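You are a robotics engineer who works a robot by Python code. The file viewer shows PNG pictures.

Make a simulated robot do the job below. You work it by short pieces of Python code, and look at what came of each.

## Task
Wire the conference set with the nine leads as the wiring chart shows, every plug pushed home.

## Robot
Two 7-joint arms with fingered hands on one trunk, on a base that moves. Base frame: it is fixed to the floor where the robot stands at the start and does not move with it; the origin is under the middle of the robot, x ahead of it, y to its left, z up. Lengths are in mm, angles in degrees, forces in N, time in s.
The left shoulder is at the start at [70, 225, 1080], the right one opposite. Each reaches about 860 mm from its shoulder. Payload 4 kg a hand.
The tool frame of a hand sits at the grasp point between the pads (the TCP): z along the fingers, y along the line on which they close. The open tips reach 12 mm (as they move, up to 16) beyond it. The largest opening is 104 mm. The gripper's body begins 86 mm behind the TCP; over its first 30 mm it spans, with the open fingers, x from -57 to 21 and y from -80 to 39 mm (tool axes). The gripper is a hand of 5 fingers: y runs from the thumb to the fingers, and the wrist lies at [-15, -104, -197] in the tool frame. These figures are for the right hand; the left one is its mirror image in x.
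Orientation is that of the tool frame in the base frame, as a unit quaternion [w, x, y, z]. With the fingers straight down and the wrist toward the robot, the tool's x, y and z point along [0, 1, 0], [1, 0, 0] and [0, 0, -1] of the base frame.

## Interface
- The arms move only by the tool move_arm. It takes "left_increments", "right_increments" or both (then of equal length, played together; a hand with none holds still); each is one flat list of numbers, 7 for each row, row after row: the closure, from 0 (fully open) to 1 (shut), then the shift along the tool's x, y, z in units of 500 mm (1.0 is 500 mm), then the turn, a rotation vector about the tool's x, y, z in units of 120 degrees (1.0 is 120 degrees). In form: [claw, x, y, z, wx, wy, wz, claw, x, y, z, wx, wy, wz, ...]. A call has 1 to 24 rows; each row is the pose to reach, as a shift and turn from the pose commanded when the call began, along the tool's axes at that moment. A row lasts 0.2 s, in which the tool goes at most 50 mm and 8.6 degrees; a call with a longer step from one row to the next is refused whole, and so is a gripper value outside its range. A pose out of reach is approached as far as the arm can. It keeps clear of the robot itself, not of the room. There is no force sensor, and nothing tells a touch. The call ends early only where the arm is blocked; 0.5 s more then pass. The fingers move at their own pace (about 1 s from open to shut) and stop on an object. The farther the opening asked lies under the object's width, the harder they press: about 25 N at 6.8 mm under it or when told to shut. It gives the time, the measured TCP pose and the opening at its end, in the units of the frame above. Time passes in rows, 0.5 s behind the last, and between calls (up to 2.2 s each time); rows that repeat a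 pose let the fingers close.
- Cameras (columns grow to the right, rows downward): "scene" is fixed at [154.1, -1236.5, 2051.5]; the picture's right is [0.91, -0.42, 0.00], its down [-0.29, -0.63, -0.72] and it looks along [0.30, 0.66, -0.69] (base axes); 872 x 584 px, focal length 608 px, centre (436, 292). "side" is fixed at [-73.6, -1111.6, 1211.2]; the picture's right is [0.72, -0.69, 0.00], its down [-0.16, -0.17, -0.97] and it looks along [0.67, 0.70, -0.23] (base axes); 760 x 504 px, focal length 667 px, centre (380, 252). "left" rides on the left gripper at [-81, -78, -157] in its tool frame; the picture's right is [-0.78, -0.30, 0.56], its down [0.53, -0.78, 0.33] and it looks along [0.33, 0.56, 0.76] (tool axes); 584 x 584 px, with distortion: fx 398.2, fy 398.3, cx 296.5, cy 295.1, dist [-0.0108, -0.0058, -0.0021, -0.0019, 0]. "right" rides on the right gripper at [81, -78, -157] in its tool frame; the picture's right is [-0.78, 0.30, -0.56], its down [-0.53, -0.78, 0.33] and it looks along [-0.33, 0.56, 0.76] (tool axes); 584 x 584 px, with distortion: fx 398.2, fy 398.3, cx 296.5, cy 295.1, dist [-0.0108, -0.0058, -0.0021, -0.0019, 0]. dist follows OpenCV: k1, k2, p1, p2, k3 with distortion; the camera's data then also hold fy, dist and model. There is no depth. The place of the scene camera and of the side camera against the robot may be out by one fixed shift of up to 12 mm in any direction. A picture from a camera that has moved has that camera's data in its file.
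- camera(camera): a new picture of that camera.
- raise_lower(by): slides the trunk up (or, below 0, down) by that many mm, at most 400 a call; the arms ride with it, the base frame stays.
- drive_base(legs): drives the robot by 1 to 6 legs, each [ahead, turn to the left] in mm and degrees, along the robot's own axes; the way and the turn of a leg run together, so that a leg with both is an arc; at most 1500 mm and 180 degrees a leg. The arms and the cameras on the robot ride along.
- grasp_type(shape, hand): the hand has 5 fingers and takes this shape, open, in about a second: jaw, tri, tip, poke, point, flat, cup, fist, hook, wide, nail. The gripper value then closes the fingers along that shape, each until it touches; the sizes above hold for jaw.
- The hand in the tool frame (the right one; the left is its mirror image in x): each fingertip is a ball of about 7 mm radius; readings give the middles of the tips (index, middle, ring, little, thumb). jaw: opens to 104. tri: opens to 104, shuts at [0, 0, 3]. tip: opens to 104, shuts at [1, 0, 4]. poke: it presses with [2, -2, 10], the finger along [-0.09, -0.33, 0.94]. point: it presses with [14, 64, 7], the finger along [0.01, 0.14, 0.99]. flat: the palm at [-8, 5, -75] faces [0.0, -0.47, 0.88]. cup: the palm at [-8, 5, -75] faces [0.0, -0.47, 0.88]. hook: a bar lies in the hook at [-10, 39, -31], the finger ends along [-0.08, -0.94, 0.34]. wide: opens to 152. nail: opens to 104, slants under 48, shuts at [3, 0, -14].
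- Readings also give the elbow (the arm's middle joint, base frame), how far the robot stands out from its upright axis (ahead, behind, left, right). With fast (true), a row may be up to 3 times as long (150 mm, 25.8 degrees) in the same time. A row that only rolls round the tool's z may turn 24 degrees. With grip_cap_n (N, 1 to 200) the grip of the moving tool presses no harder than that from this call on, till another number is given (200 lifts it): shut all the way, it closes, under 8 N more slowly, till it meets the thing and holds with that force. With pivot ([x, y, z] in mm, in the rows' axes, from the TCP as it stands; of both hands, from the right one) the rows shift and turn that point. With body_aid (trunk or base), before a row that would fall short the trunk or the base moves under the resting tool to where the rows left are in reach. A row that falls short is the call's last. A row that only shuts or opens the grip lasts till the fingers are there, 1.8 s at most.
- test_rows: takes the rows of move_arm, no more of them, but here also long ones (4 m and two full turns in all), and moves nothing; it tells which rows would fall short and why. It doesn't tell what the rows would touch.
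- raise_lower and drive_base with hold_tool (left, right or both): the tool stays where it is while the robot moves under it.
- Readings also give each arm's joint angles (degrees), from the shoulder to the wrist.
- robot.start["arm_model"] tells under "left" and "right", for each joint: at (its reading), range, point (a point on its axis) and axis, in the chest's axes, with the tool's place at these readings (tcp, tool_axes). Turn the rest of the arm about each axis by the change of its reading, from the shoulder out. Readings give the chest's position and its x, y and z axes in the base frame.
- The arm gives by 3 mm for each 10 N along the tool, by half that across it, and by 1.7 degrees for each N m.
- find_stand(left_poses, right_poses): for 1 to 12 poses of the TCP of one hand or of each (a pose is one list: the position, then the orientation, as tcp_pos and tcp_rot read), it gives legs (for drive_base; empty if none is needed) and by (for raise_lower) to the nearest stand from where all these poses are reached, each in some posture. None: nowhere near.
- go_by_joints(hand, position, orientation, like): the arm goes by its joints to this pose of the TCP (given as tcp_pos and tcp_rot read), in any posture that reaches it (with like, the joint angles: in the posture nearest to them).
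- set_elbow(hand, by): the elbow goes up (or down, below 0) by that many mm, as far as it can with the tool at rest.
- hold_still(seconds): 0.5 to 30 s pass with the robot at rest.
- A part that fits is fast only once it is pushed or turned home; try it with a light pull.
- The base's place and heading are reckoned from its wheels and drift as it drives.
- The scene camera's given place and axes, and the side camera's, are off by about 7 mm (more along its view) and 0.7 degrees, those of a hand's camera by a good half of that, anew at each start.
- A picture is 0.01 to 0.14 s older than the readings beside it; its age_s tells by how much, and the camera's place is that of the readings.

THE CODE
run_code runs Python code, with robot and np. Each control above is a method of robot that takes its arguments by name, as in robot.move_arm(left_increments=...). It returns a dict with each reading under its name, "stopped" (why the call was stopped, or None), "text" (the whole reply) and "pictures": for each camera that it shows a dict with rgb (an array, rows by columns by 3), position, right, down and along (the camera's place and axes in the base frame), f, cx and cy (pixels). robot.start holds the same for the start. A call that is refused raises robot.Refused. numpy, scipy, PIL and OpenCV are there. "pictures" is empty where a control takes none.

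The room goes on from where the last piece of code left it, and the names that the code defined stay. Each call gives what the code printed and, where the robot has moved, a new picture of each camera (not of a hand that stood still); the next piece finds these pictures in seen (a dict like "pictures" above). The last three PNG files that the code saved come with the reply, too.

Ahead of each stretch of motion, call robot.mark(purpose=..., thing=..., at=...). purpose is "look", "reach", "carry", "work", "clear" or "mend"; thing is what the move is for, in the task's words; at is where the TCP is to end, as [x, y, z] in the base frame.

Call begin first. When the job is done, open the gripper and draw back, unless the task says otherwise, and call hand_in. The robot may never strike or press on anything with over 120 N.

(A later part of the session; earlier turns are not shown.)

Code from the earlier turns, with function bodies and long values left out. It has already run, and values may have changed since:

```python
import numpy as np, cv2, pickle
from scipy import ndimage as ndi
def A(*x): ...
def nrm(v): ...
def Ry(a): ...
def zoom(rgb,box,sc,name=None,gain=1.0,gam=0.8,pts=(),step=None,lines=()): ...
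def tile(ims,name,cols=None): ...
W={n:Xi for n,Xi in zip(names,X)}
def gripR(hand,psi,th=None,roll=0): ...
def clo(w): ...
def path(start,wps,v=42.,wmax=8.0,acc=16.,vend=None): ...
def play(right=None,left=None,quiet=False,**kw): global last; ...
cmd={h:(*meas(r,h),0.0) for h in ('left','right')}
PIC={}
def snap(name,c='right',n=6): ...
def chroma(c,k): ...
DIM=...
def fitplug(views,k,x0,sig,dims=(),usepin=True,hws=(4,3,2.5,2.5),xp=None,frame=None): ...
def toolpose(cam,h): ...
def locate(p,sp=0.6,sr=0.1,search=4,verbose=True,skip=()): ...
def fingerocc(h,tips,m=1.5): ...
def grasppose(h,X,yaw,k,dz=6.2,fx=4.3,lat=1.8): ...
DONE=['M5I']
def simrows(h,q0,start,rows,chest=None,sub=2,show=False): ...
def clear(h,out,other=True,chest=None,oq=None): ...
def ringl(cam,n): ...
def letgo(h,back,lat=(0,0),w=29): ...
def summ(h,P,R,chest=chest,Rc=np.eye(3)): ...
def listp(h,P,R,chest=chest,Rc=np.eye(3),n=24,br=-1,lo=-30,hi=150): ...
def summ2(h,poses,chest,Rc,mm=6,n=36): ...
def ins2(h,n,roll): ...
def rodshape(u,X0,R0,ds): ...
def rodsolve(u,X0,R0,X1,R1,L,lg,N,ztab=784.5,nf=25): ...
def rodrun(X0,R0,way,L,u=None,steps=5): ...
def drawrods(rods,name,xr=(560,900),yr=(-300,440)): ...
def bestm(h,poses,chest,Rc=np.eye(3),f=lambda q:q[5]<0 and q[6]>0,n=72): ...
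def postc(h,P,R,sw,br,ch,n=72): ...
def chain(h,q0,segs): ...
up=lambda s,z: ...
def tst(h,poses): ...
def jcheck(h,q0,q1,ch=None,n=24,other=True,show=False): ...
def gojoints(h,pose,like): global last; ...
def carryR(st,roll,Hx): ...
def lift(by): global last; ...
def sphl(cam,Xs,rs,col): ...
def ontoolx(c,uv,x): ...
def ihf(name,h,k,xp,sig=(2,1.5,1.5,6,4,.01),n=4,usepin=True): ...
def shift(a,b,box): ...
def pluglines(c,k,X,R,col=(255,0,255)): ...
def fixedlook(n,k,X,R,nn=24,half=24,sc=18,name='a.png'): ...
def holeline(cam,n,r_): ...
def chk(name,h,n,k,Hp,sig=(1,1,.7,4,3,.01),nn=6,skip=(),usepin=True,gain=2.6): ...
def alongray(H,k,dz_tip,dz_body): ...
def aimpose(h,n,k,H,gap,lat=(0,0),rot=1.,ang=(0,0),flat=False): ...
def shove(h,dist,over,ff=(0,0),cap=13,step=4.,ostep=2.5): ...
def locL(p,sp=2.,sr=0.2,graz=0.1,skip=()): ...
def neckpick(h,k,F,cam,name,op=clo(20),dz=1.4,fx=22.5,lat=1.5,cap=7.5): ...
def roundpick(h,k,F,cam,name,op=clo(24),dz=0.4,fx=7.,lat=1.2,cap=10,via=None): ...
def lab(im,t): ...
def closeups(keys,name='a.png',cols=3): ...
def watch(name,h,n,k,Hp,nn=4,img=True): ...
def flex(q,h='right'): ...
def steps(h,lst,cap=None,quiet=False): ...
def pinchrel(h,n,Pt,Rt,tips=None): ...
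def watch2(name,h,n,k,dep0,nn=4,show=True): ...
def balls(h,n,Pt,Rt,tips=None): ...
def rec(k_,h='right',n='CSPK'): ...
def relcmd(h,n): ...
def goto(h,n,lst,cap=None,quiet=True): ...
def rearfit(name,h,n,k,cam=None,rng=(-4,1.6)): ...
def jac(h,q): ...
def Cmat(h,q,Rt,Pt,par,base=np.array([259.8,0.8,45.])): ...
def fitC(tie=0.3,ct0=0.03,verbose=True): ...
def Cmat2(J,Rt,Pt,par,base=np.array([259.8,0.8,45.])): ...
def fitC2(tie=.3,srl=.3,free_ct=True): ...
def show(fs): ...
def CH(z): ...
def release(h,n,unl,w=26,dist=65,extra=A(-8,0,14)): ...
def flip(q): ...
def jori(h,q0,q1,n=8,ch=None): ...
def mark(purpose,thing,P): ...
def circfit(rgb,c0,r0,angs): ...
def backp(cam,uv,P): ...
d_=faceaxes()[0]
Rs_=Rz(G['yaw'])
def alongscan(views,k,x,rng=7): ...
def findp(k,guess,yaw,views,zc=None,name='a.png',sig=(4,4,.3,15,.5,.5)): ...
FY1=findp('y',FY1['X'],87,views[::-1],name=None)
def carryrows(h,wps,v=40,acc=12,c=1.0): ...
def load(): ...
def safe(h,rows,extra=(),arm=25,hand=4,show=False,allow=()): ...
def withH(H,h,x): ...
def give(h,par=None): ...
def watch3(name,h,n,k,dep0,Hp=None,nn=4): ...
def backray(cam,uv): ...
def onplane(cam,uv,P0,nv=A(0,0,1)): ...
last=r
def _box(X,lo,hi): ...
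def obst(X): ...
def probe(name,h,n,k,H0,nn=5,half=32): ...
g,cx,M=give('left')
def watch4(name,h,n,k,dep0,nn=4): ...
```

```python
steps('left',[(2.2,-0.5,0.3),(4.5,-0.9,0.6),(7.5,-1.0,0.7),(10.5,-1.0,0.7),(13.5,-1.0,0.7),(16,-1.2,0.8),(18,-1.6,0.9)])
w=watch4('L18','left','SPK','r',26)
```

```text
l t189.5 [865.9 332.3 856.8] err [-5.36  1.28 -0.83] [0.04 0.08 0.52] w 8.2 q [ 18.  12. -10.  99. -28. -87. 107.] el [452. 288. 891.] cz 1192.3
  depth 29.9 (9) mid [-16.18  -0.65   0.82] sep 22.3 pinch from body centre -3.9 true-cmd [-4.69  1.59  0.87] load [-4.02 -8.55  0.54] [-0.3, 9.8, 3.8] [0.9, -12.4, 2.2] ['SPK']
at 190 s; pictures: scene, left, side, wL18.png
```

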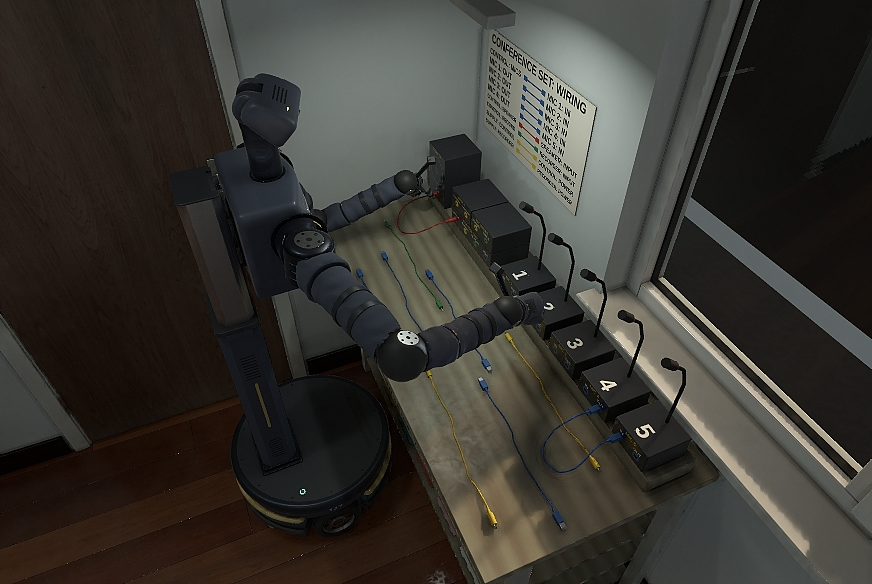

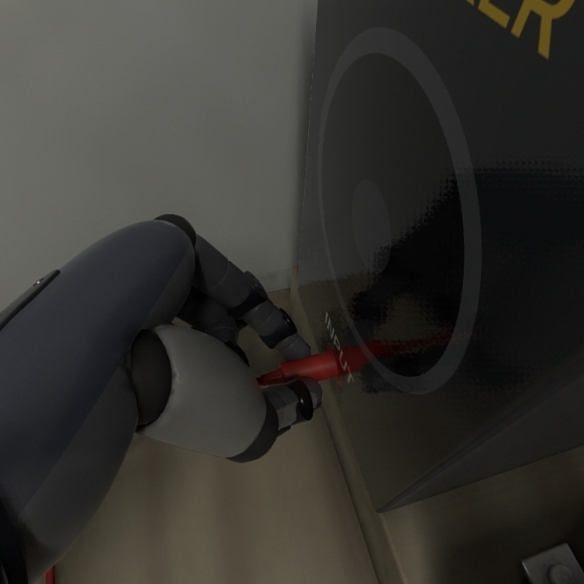

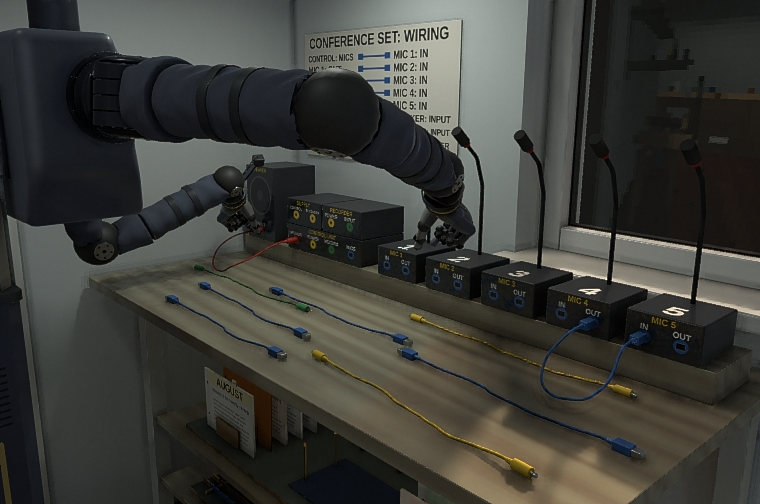

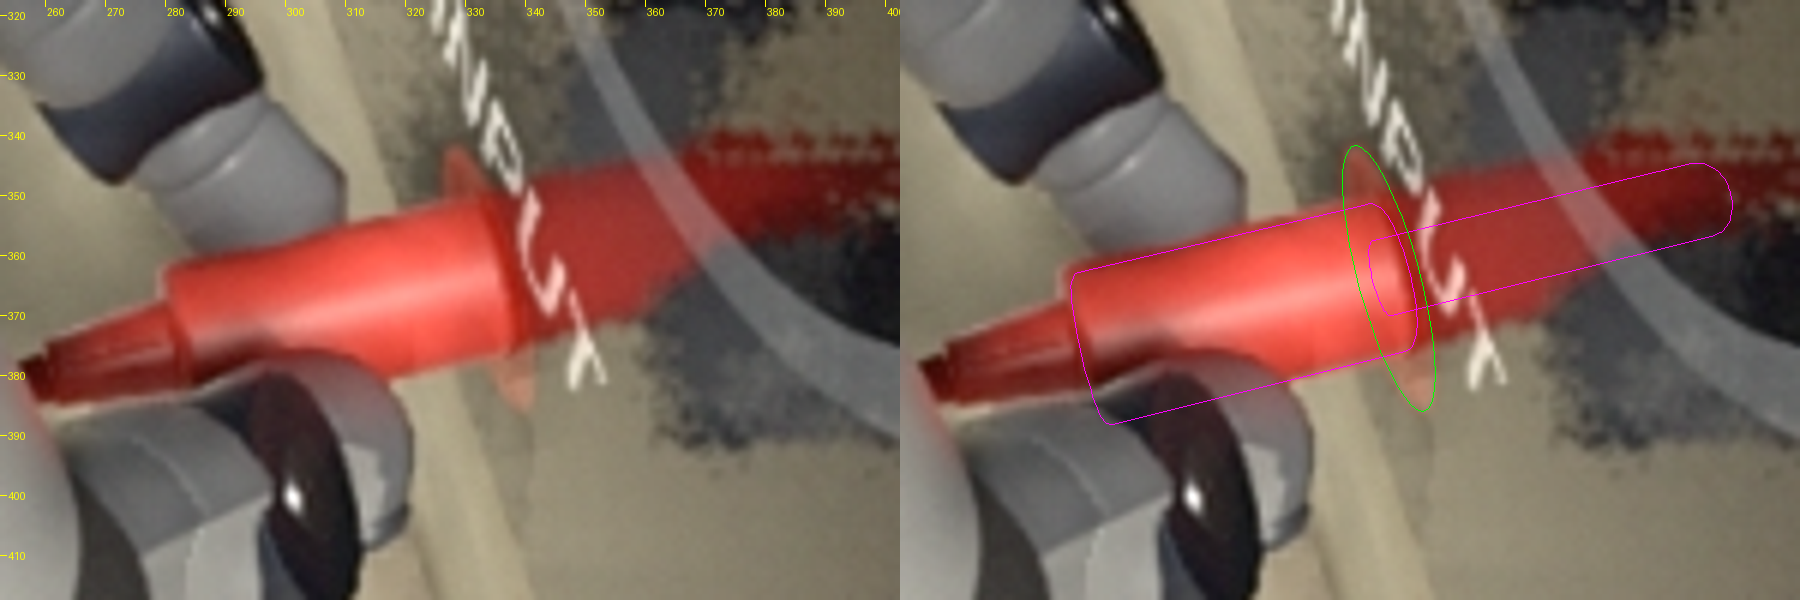

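```python
P,R,c=cmd['left']; Pp=P+Rs_@A(2.5,-0.5,0.2); Pu=P+Rs_@A(-4.7,1.5,-0.7); Pb=Pu-R[:,2]*38+A(-8,0,6)
Rwait=Ry(-22)@gripR('left',-10); Pwait=A(775,318,985)
rows=[(Pp,R,1.),(Pp,R,1.),((Pp+Pu)/2,R,1.),(Pu,R,1.),(Pu,R,clo(24))]+path((Pu,R,clo(24)),[(Pb,R,clo(24)),(Pwait,Rwait,clo(24))],v=30,acc=12)
ok=safe('left',rows,show=True,arm=20,hand=2)
out=simrows('left',last['left_joint angles'],cmd['left'],rows,sub=1); print(clear('left',out[-1:],False,CH(1125.)))
```

```text
[874. 330. 858.] [ 20.  11. -11.  97. -28. -87. 107.] 0.0 [455. 288. 894.]
   [874. 330. 858.] [ 20.  11. -11.  97. -28. -87. 107.] 0.0 [455. 288. 894.]
   [870. 332. 857.] [ 19.  12. -11.  98. -28. -87. 107.] 0.0 [452. 289. 893.]
   [867. 333. 857.] [ 19.  12. -11.  99. -28. -87. 107.] 0.0 [449. 290. 892.]
   [867. 333. 857.] [ 19.  12. -11.  99. -28. -87. 107.] 0.0 [449. 290. 892.]
   [862. 333. 862.] [ 18.  12. -10. 100. -28. -88. 106.] 0.0 [446. 291. 891.]
   [849. 333. 876.] [ 17.  12. -10. 104. -28. -91. 105.] 0.0 [441. 294. 890.]
   [831. 333. 898.] [ 16.  13.  -9. 111. -27. -95. 102.] 0.0 [436. 297. 888.]
   [813. 331. 923.] [ 14.  14.  -9. 117. -27. -96. 101.] 0.0 [425. 303. 886.]
   [796. 327. 948.] [ 10.  15.  -8. 125. -27. -94. 102.] 0.0 [402. 311. 882.]
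   [783. 322. 969.] [  5.  17.  -8. 131. -27. -87. 104.] 0.0 [374. 320. 879.]
   [777. 319. 981.] [  2.  18.  -7. 134. -27. -83. 107.] 0.0 [356. 326. 878.]
   [775. 318. 985.] [  1.  18.  -7. 134. -27. -81. 108.] 0.0 [350. 329. 879.]
13 rows; err 0.0 margin 10 end 10 step 8 q [  1.  18.  -7. 134. -27. -81. 108.] elbow [350. 329. 879.] {('plinth', 'hand'): 16, ('speaker', 'hand'): 0, ('handle', 'arm'): 32} other None | every row is in reach 
  NOT OK [(('speaker', 'hand'), 0)]
{'handle': (33, 0, 25)}
at 190 s; pictures: scene, side
```

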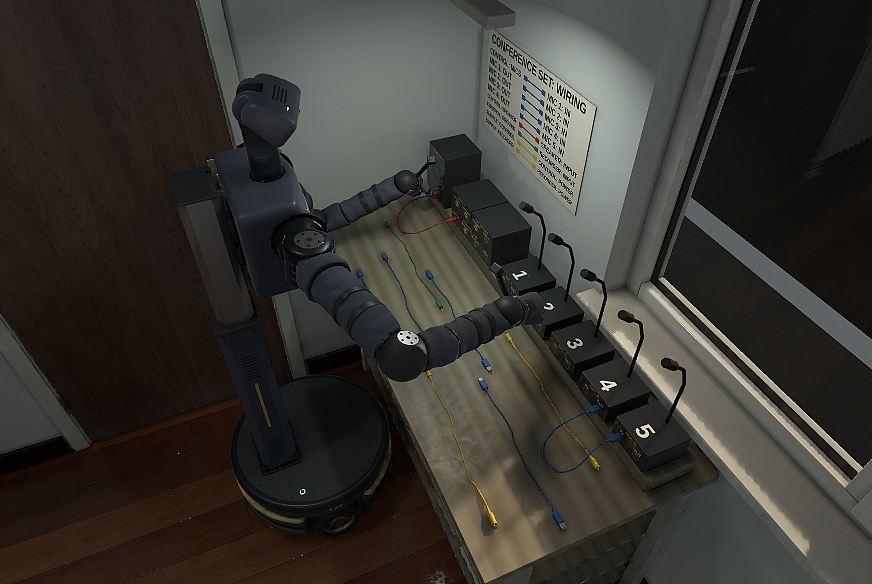

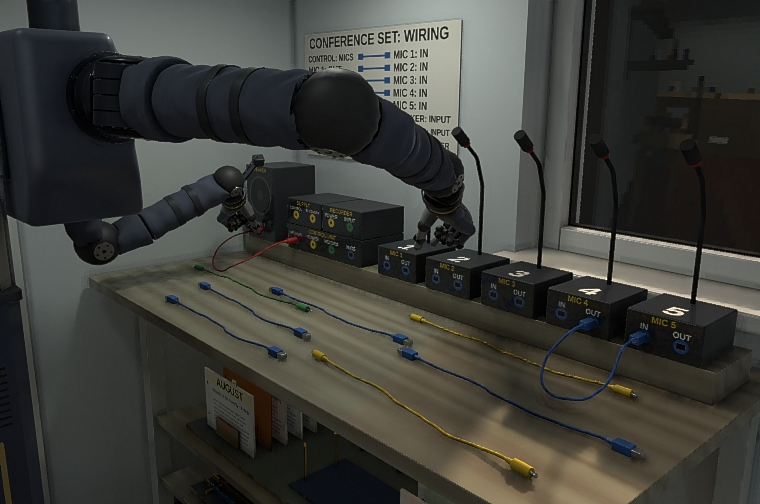

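```python
rows=[(Pp,R,1.),(Pp,R,1.),((Pp+Pu)/2,R,1.),(Pu,R,1.),(Pu,R,clo(24))]+path((Pu,R,clo(24)),[(Pb,R,clo(24))],v=28,acc=13)
mark('work','red plug into SPEAKER INPUT',Pp)
play(left=rows[:2]); print(load()); w=watch4('L19','left','SPK','r',27)
mark('clear','red plug in SPEAKER INPUT',Pwait)
play(left=rows[2:])
def seatpic(name,h,n,k,nn=5,half=45):
    p=snap(name,h,nn); cam=locate(p,1.5,.15,skip=[m for m in DONE if m!=n],verbose=False); D=DIM[k]; c=cam.proj(W[n]-d_*12); box=(c[0]-half,c[1]-half*.7,c[0]+half,c[1]+half*.7)
    g=200/np.percentile(p['rgb'][int(c[1])-40:int(c[1])+40,max(0,int(c[0])-60):int(c[0])+60],98)
    tile([zoom(p['rgb'],box,400/half,None,g,step=10),zoom(p['rgb'],box,400/half,None,g,lines=pluglines(cam,k,W[n]-d_*D['L'],Rs_)[:1]+[(ringl(cam,n),(0,255,0))])],'s%s.png'%name); return cam
seatpic('L20','left','SPK','r')
```

```text
l t190.0 [866.3 332.2 857. ] err [-7.44  1.75 -0.83] [-0.03  0.08  0.37] w 8.1 q [ 19.  12. -10.  98. -28. -87. 107.] el [451. 290. 891.] cz 1193.5
[ -4.59 -12.56   2.26]
  depth 29.9 (9) mid [-15.5   -0.19  -0.38] sep 22.3 pinch from body centre -3.2 true-cmd [-6.52  2.55 -0.53] load [ -4.59 -12.56   2.26] [-0.3, 9.8, 3.8] [0.9, -12.4, 2.2] ['SPK']
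l t192.6 [836.  333.5 893.3] err [0.79 0.59 0.43] [-0.07 -0.28  0.12] w 25.5 q [ 16.  13.  -9. 110. -27. -94. 103.] el [436. 300. 888.] cz 1192.3
at 193 s; pictures: scene, left, side, wL19.png, sL20.png
```

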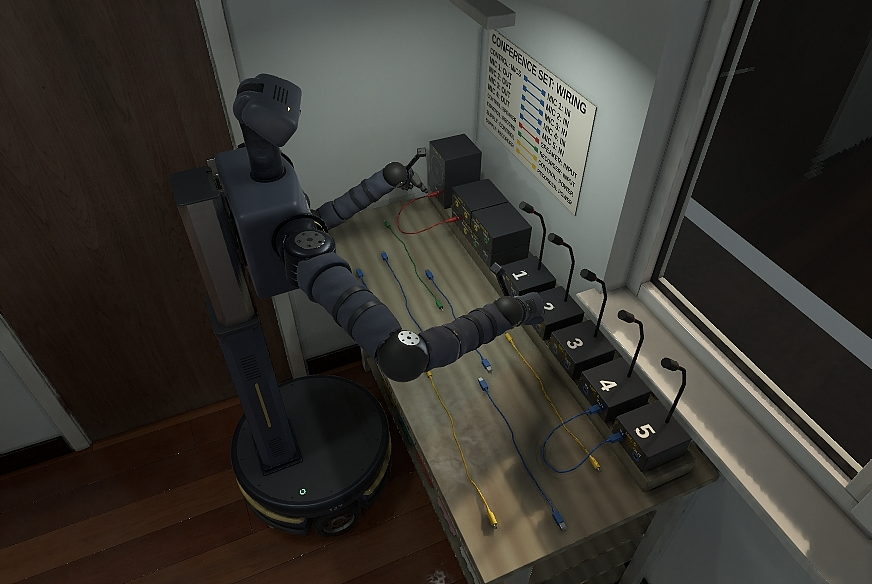

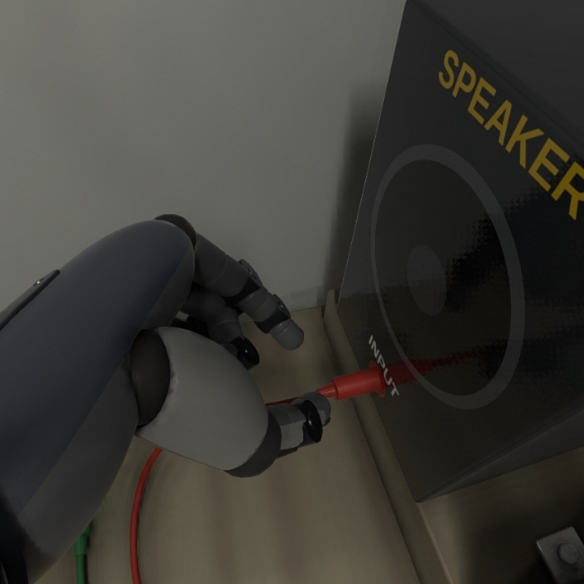

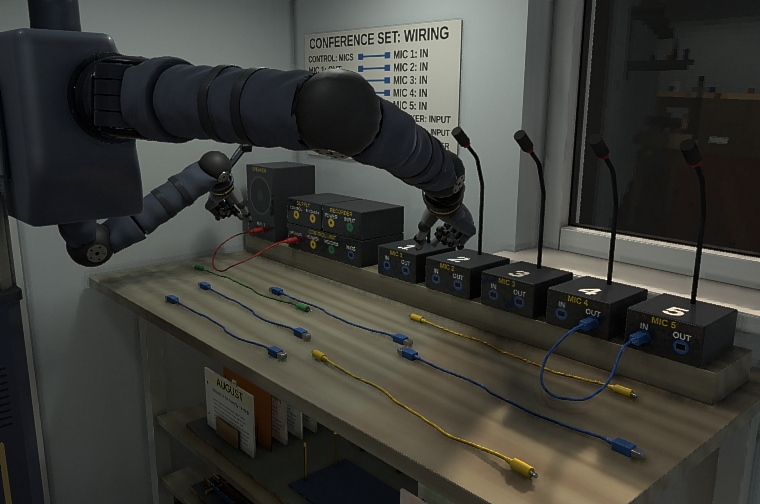

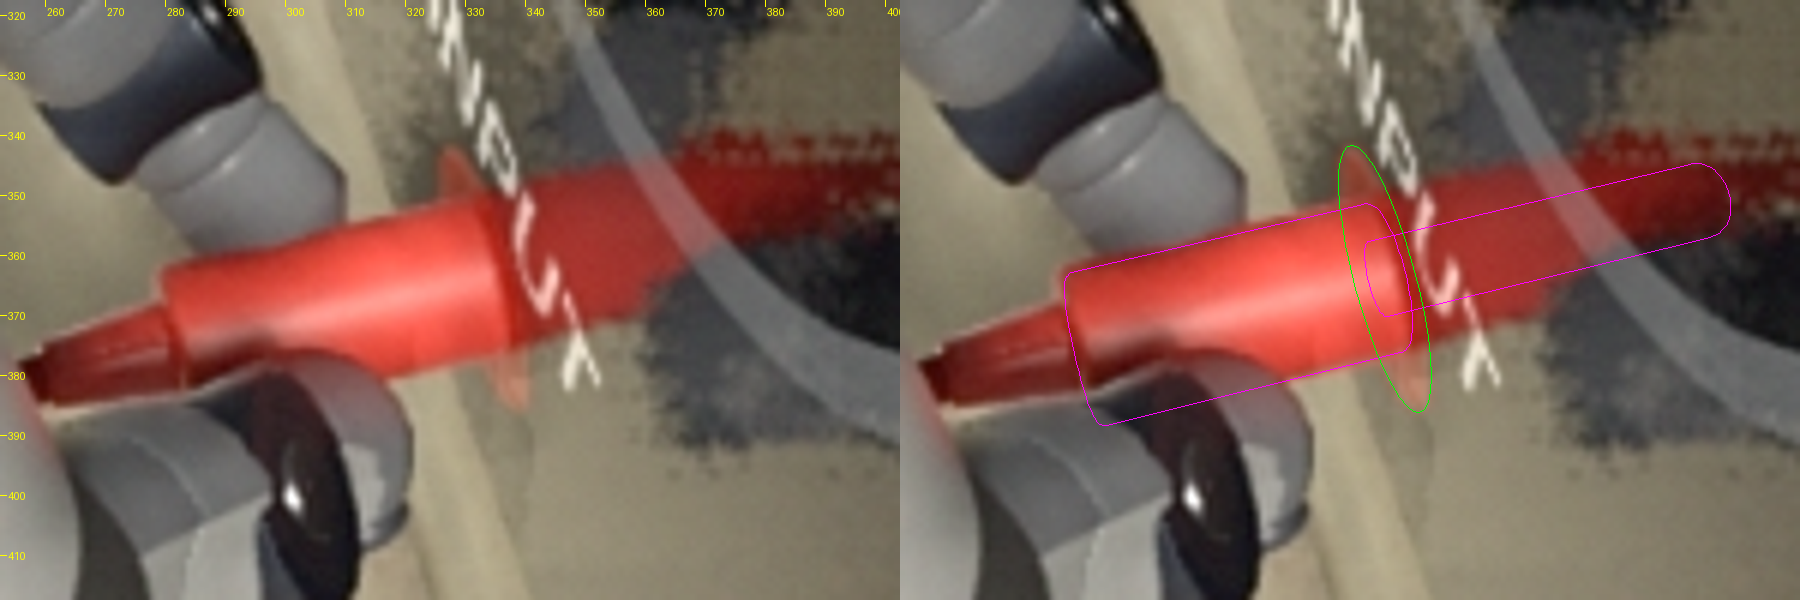

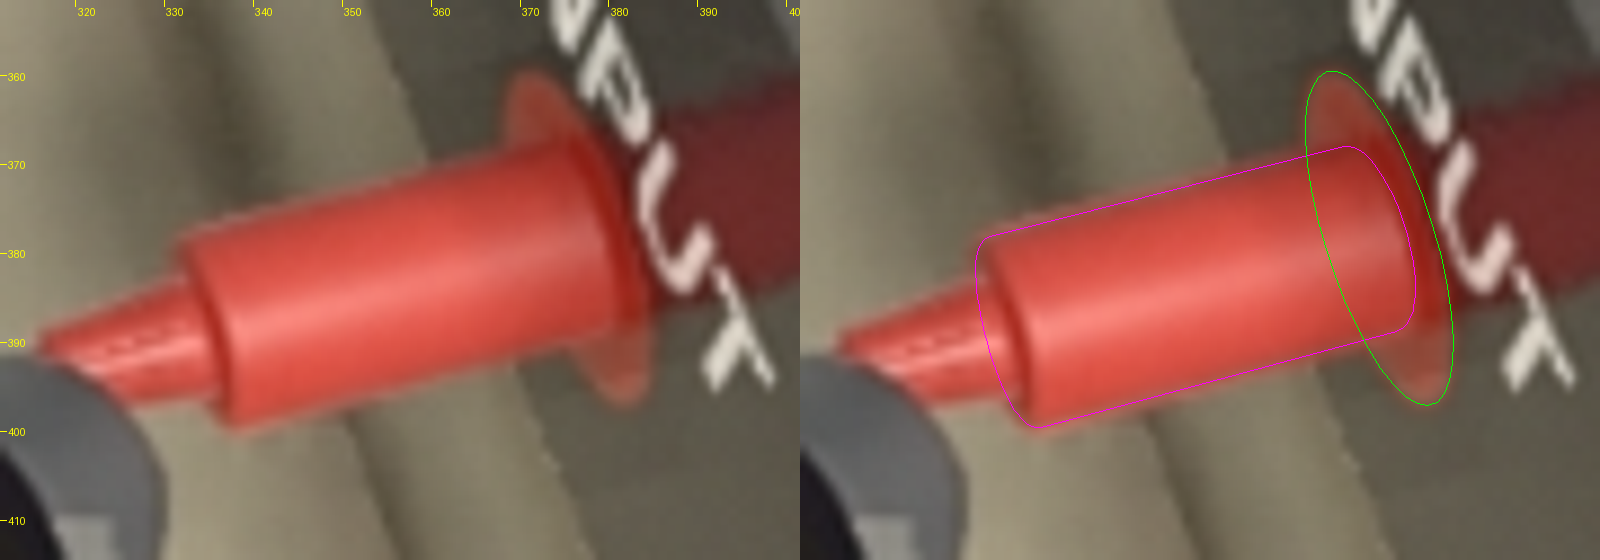

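```python
DONE.append('SPK')
rows=path(cmd['left'],[(Pwait,Rwait,clo(24))],v=36,acc=14)
if safe('left',rows,arm=20):
    play(left=rows)
    print(clear('left',[(np.array(last['left_joint angles']),0,None)],False,CH(1125.)),clear('right',[(np.array(last['right_joint angles']),0,None)],False,CH(1125.)))
    Pg,Rg=grasppose('right',FY1['X'],FY1['x'][3],'y',0.2,5,1.2); print(Pg,cmd['right'][0])
    rowsR=path(up(cmd['right'],-65),[(Pg+A(-3,-3,50),Rg,clo(22)),(Pg+A(0,0,26),Rg,clo(22))],v=25,acc=12)
    out=simrows('right',last['right_joint angles'],up(cmd['right'],-65),rowsR+[(Pg,Rg,0)],chest=CH(1128.),sub=1,show=True); print(clear('right',out,False,CH(1128.)))
```

```text
6 rows; err 0.0 margin 9 end 9 step 7 q [  0.  19.  -7. 135. -27. -81. 108.] elbow [350. 331. 880.] {('speaker', 'hand'): 43, ('handle', 'arm'): 29} other None | every row is in reach 
l t194.2 [775.  317.4 986. ] err [ 0.  -0.6  1. ] [-0.22 -0.21 -0.08] w 25.5 q [ -0.  19.  -6. 135. -27. -80. 108.] el [347. 331. 880.] cz 1192.8
{'handle': (29, 0, 25)} {'mics': (26, 0, 3)}
[ 813.25 -298.14  788.5 ] [ 801.2 -327.   938.4]
   [ 803. -322.  870.] [  83.   79. -102.  101.  -70.   23. -159.] 0.0 [ 410. -544. 1114.]
   [ 806. -311.  858.] [  82.   77. -103.  100.  -70.   22. -159.] 0.0 [ 422. -541. 1111.]
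   [ 810. -301.  837.] [  80.   74. -104.   98.  -69.   19. -161.] 0.0 [ 435. -536. 1104.]
   [ 813. -298.  820.] [  78.   73. -103.   97.  -67.   17. -163.] 0.0 [ 442. -533. 1098.]
   [ 813. -298.  814.] [  77.   72. -103.   96.  -67.   16. -164.] 0.0 [ 444. -532. 1096.]
   [ 813. -298.  788.] [  71.   70. -101.   93.  -62.   14. -171.] 0.0 [ 450. -528. 1083.]
{'table': (-4, 5, 1), 'mics': (13, 5, 3), 'plinth': (13, 5, 3)}
at 194 s; pictures: scene, left, side
```

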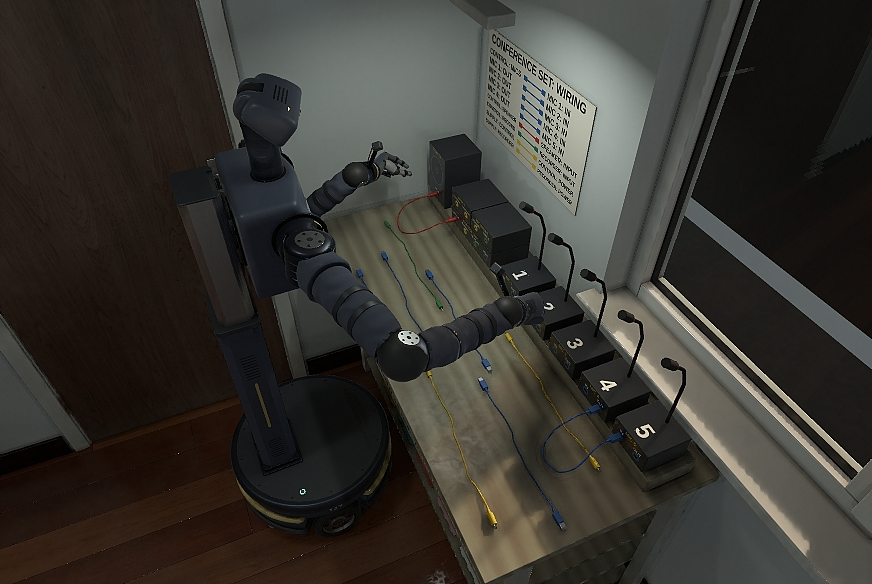

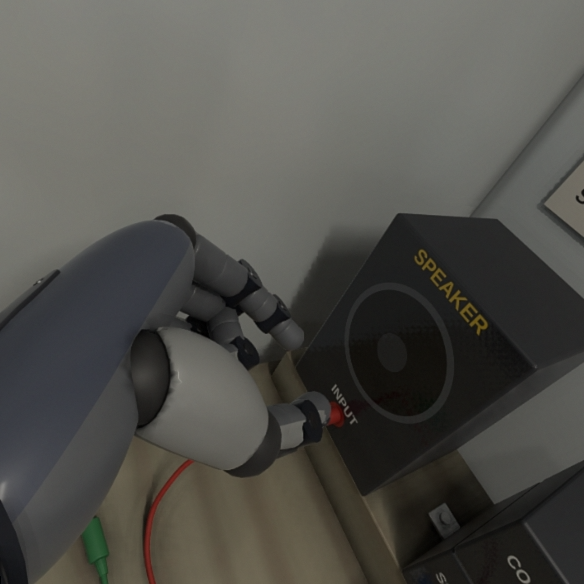

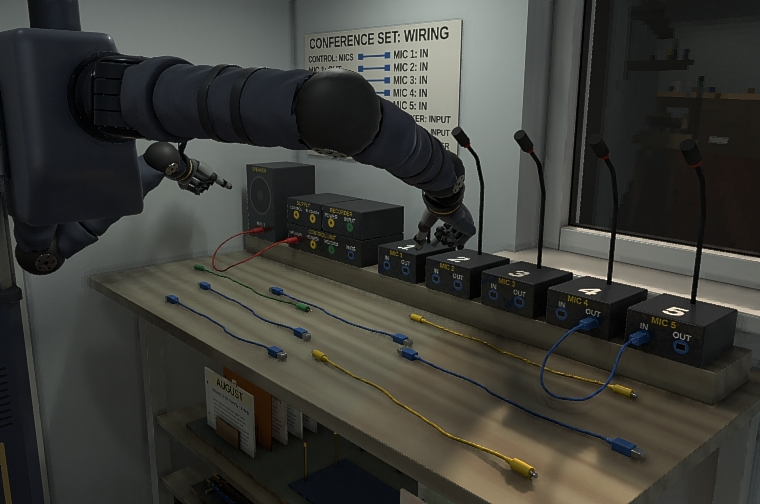

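```python
cl_=[clear(h,[(np.array(last[h+'_joint angles']),0,None)],False,CH(z)) for h in ('left','right') for z in (1150.,1098.)]; print(cl_)
if all(v[0]>15 for c in cl_ for v in c.values()):
    mark('reach','yellow lead, first plug',Pg)
    lift(-95)
    rowsR=path(cmd['right'],[(Pg+A(0,0,26),Rg,clo(22))],v=22,acc=11)
    if safe('right',rowsR,[(Pg,Rg,0)],allow=('table',)):
        play(right=rowsR)
        p=snap('Y1','right',5); cr=locate(p,1.5,.15,skip=DONE); Pt,Rt=toolpose(cr,'right'); print(Pt-Pg,last['right_fingertips'],load())
        vw=[(p,cr,fingerocc('right',last['right_fingertips']))]
        F=findp('y',FY1['X'],FY1['x'][3],vw,name=None); F2=fitplug(vw,'y',F['x'],(3,3,.2,5,.3,.01),dims=('pl','pw'),usepin=True); print(F2['x'],F2['sd'],F2['D'])
        tile(F['ims']+[zoom(p['rgb'],(220,340,330,420),7,None,2.0,step=10)],'a.png')
```

```text
[{'handle': (29, 0, 25)}, {'table': (35, 0, 27), 'handle': (29, 0, 25)}, {'mics': (31, 0, 7)}, {'mics': (23, 0, 3), 'plinth': (34, 0, 7)}]
trunk None [258.7, 1.2, 1098.4] {'left': array([-0.9,  0.7, -1.4]), 'right': array([-0.3, -0.2,  2.5])}
4 rows; err 0.0 margin 8 end 8 step 5 q [  81.   74. -103.   99.  -71.   20. -159.] elbow [ 436. -535. 1077.] {('table', 'hand'): -4, ('mics', 'hand'): 13, ('plinth', 'hand'): 13} other None | every row is in reach 
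r t197.1 [ 814.7 -298.6  816.8] err [ 1.45 -0.46  2.3 ] [-0.03 -0.1  -0.33] w 25.1 q [  81.   74. -103.   99.  -72.   20. -157.] el [ 436. -536. 1074.] cz 1098.3
located [ 0.4   0.28 -0.25  0.04  0.   -0.08] {'M1I': ([-0.03, 0.03], 66), 'M1O': ([0.02, 0.01], 64), 'M2I': ([0.01, -0.03], 69)}
[-0.47  1.41 27.73] [[0.1, 17.2, 4.1], [-9.3, -3.5, -46.8], [-25.2, -7.6, -55.2], [-36.3, -8.6, -61.8], [-0.1, -18.9, 3.6]] [-1.73 -1.1  -0.03]
plug [ 812.02 -292.9   788.3    87.67   -0.      0.  ] sd [0.21 0.12 0.3  1.36 0.5  0.5 ] mad 0.02
  along -0.25 -> [ 812.04 -292.94  788.3    87.67   -0.01    0.  ] mad 0.02
[ 812.07 -292.9   788.3    88.22   -0.02    0.      8.68    2.67] [0.16 0.11 0.2  0.77 0.3  0.01 0.28 0.17] {'L': 12.8, 'w': 6.08, 'h': 6.08, 'r': 0.6, 'pl': np.float64(8.679521494759005), 'pw': np.float64(2.6738635742768952), 'pr': 1.0}
at 197 s; pictures: scene, right, left, side, a.png
```

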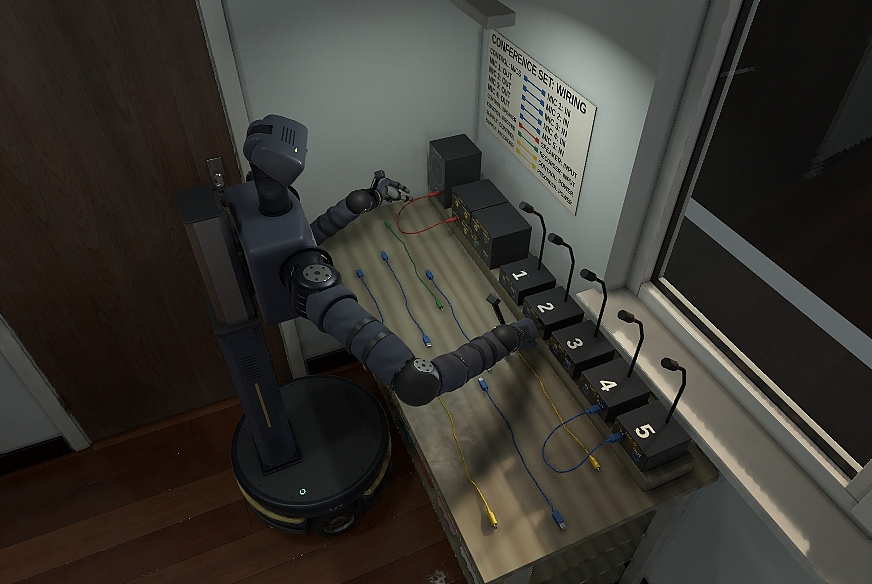

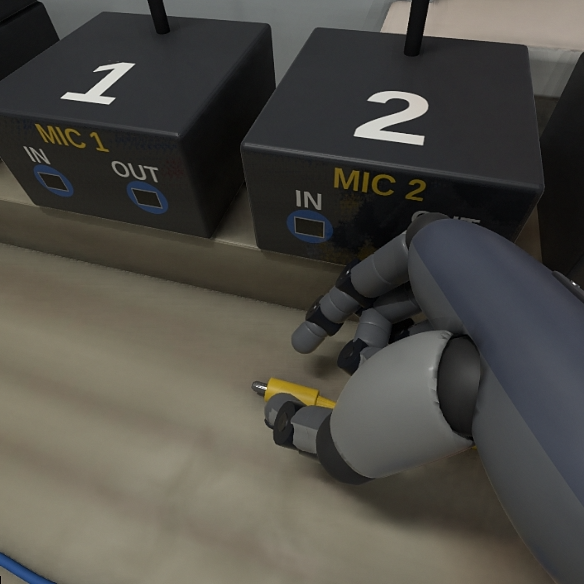

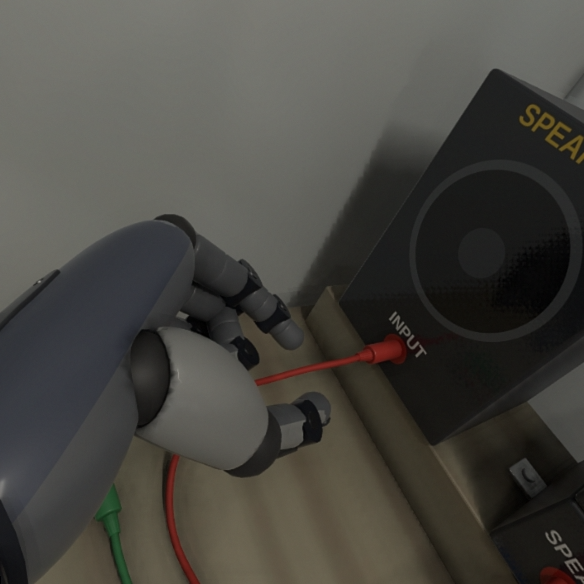

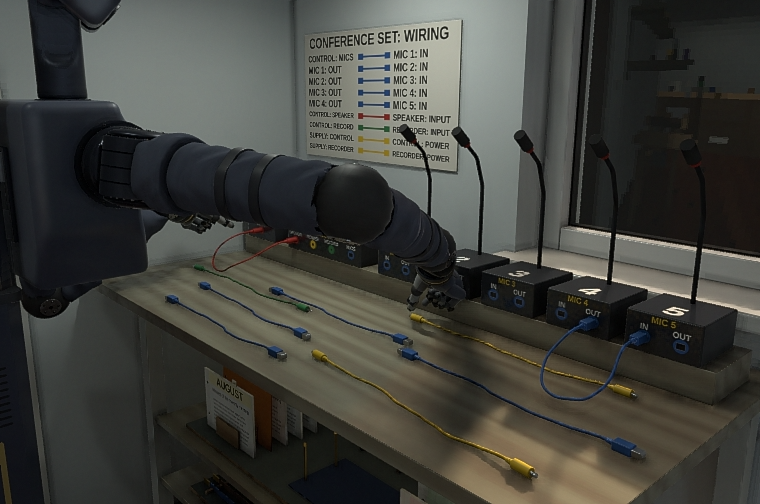

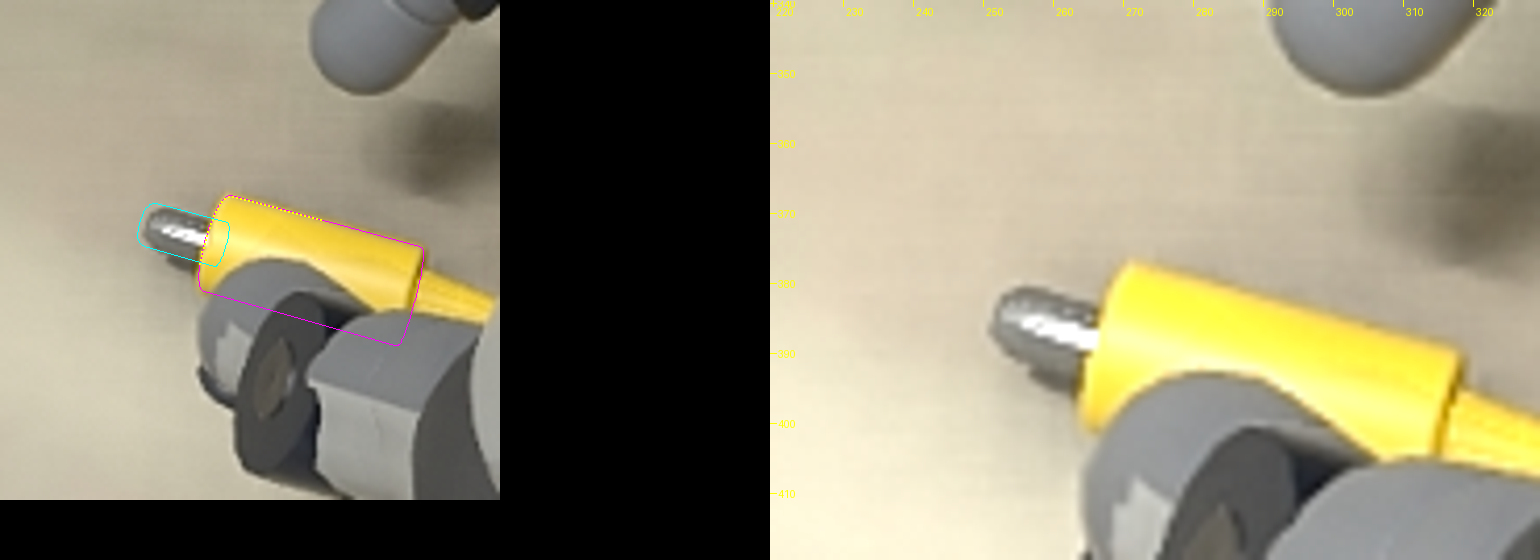

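```python
DIM['y'].update(pl=9.0,pw=2.68,pr=1.8)
H=roundpick('right','y',F,cr,'Y2',op=clo(22),lat=1.2,fx=5.5,dz=0.3)
p=PIC['Y2']; cr=locate(p,1.5,.15,skip=DONE); Pt,Rt=toolpose(cr,'right'); vw=[(p,cr,fingerocc('right',last['right_fingertips']))]
F2=fitplug(vw,'y',F['x'],(3,3,.1,5,.1,.01),dims=('pl','pw'),usepin=True); print(F2['x'],F2['sd'],F2['D'],Pt,load())
```

```text
r t198.9 [ 814.6 -299.7  791.9] err [1.11 0.19 5.03] [-0.02 -0.26 -0.04] w 15.0 q [  76.   72. -101.   96.  -67.   18. -164.] el [ 442. -536. 1066.] cz 1098.4
[0.6, 14.8, 4.2] [2.2, -15.5, 2.6]
located [-0.16  0.2  -0.44  0.02  0.   -0.01] {'M1I': ([-0.1, 0.03], 62), 'M1O': ([0.04, 0.02], 67), 'M2I': ([-0.04, -0.03], 70), 'M2O': ([0.11, 0.03], 52)}
true-target [ 0.24 -0.09  2.66]
in hand [ 5.68  1.32 -3.21 -0.04 -0.07 -0.  ] sd [0.11 0.14 0.29 0.4  0.48 0.01] mad 0.05 116 tip [27.48  1.3  -3.23]
located [-0.15  0.21 -0.45  0.02  0.   -0.01] {'M1I': ([-0.1, 0.02], 62), 'M1O': ([0.04, 0.01], 67), 'M2I': ([-0.04, -0.03], 70), 'M2O': ([0.1, 0.04], 52)}
[ 812.05 -292.89  788.3    87.91   -0.01    0.      8.83    2.63] [0.08 0.08 0.1  0.34 0.1  0.01 0.27 0.14] {'L': 12.8, 'w': 6.08, 'h': 6.08, 'r': 0.6, 'pl': np.float64(8.82522399914674), 'pw': np.float64(2.630776620714463), 'pr': 1.8} [ 813.26 -298.57  791.26] [-3.45 -4.54 -0.03]
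at 199 s; pictures: scene, right, side, a.png
```

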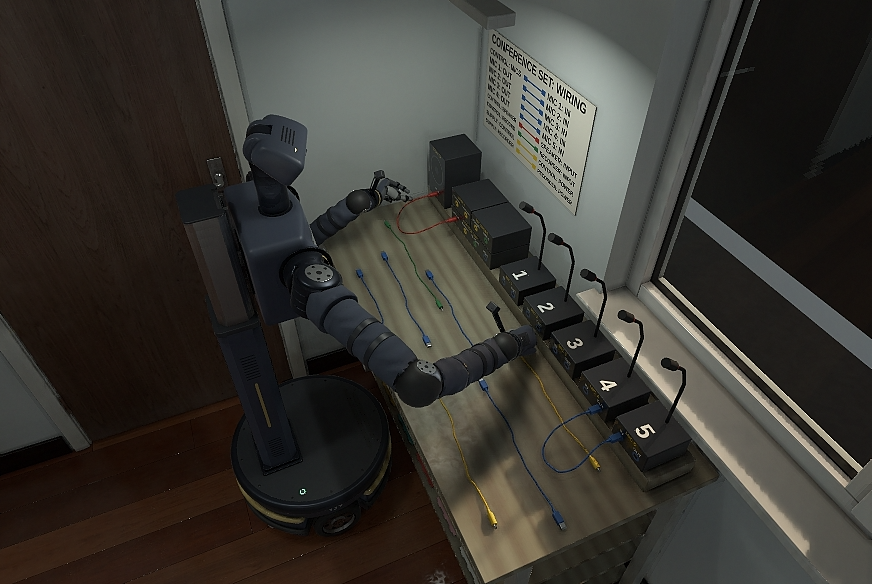

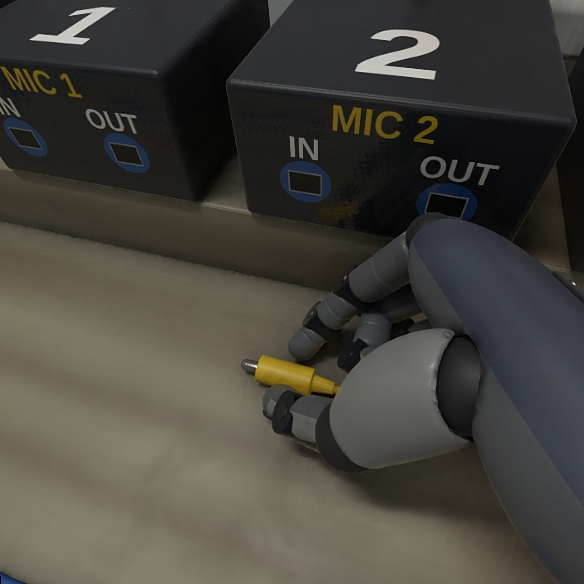

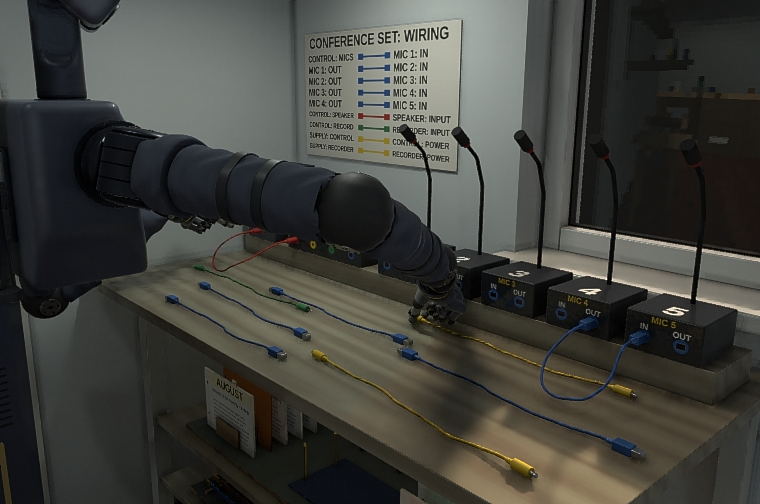

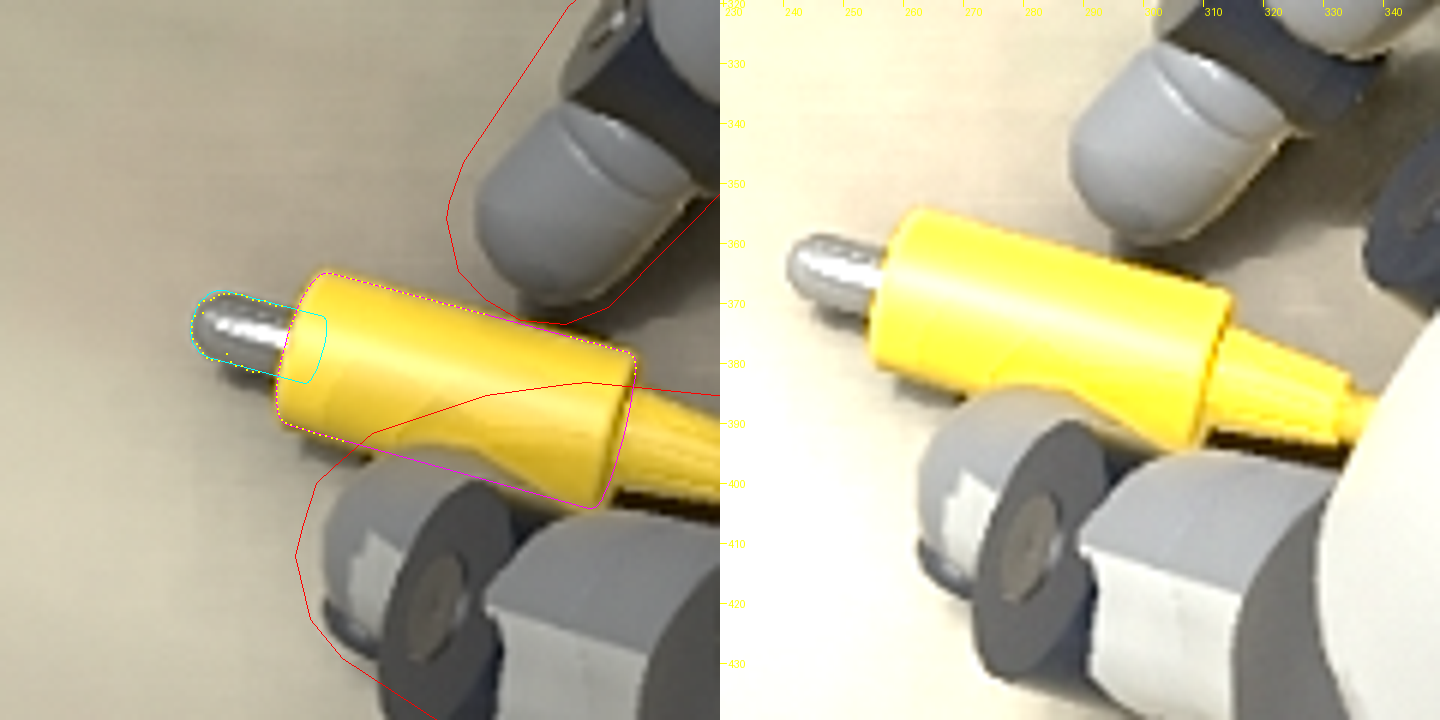

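```python
DIM['y'].update(pl=8.9,pw=2.65)
s=cmd['right']; play(right=[up(s,z) for z in (1.2,2.0,2.0)],grip_cap_n=10); print(last['right_fingertips'][0],last['right_fingertips'][4],load())
t=np.array(last['right_fingertips']); sep=np.linalg.norm(t[0]-t[4]); print(sep)
if sep<26.5:
    mark('carry','yellow lead, first plug to CONTROL POWER',W['CP']-d_*40)
    play(right=[up(s,z) for z in (3.2,4.5,7,12,20,32,45)],grip_cap_n=9)
H=ihf('Y3','right','y',[5.5,2.2,-3.1,0,0,0],sig=(2,1.5,.5,6,3,.01)); tile([H['im'],zoom(PIC['Y3']['rgb'],(230,320,350,440),6,None,2.0,step=10)],'b.png')
```

```text
r t200.0 [ 814.3 -299.6  791.9] err [0.81 0.29 3.03] [-0.01 -0.11  0.01] w 6.9 q [  76.   72. -101.   96.  -67.   18. -164.] el [ 442. -536. 1066.] cz 1098.3
[1.0, 11.3, 4.0] [1.9, -11.4, 3.1] [-3.45 -2.25  1.11]
22.7356548179286
r t201.8 [ 813.9 -298.8  833.6] err [0.41 1.09 1.73] [-0.19 -0.08 -0.07] w 8.2 q [  81.   75. -100.   99.  -72.   23. -157.] el [ 431. -539. 1076.] cz 1098.3
t 201.8 w 8.2 [1.0, 11.3, 4.0] [1.9, -11.4, 3.1]
in hand [ 5.8   0.32 -3.   -0.54  0.97 -0.  ] sd [0.17 0.28 0.48 0.94 1.47 0.01] mad 0.06 87 tip [27.5   0.12 -2.63]
at 202 s; pictures: scene, right, side, b.png
```

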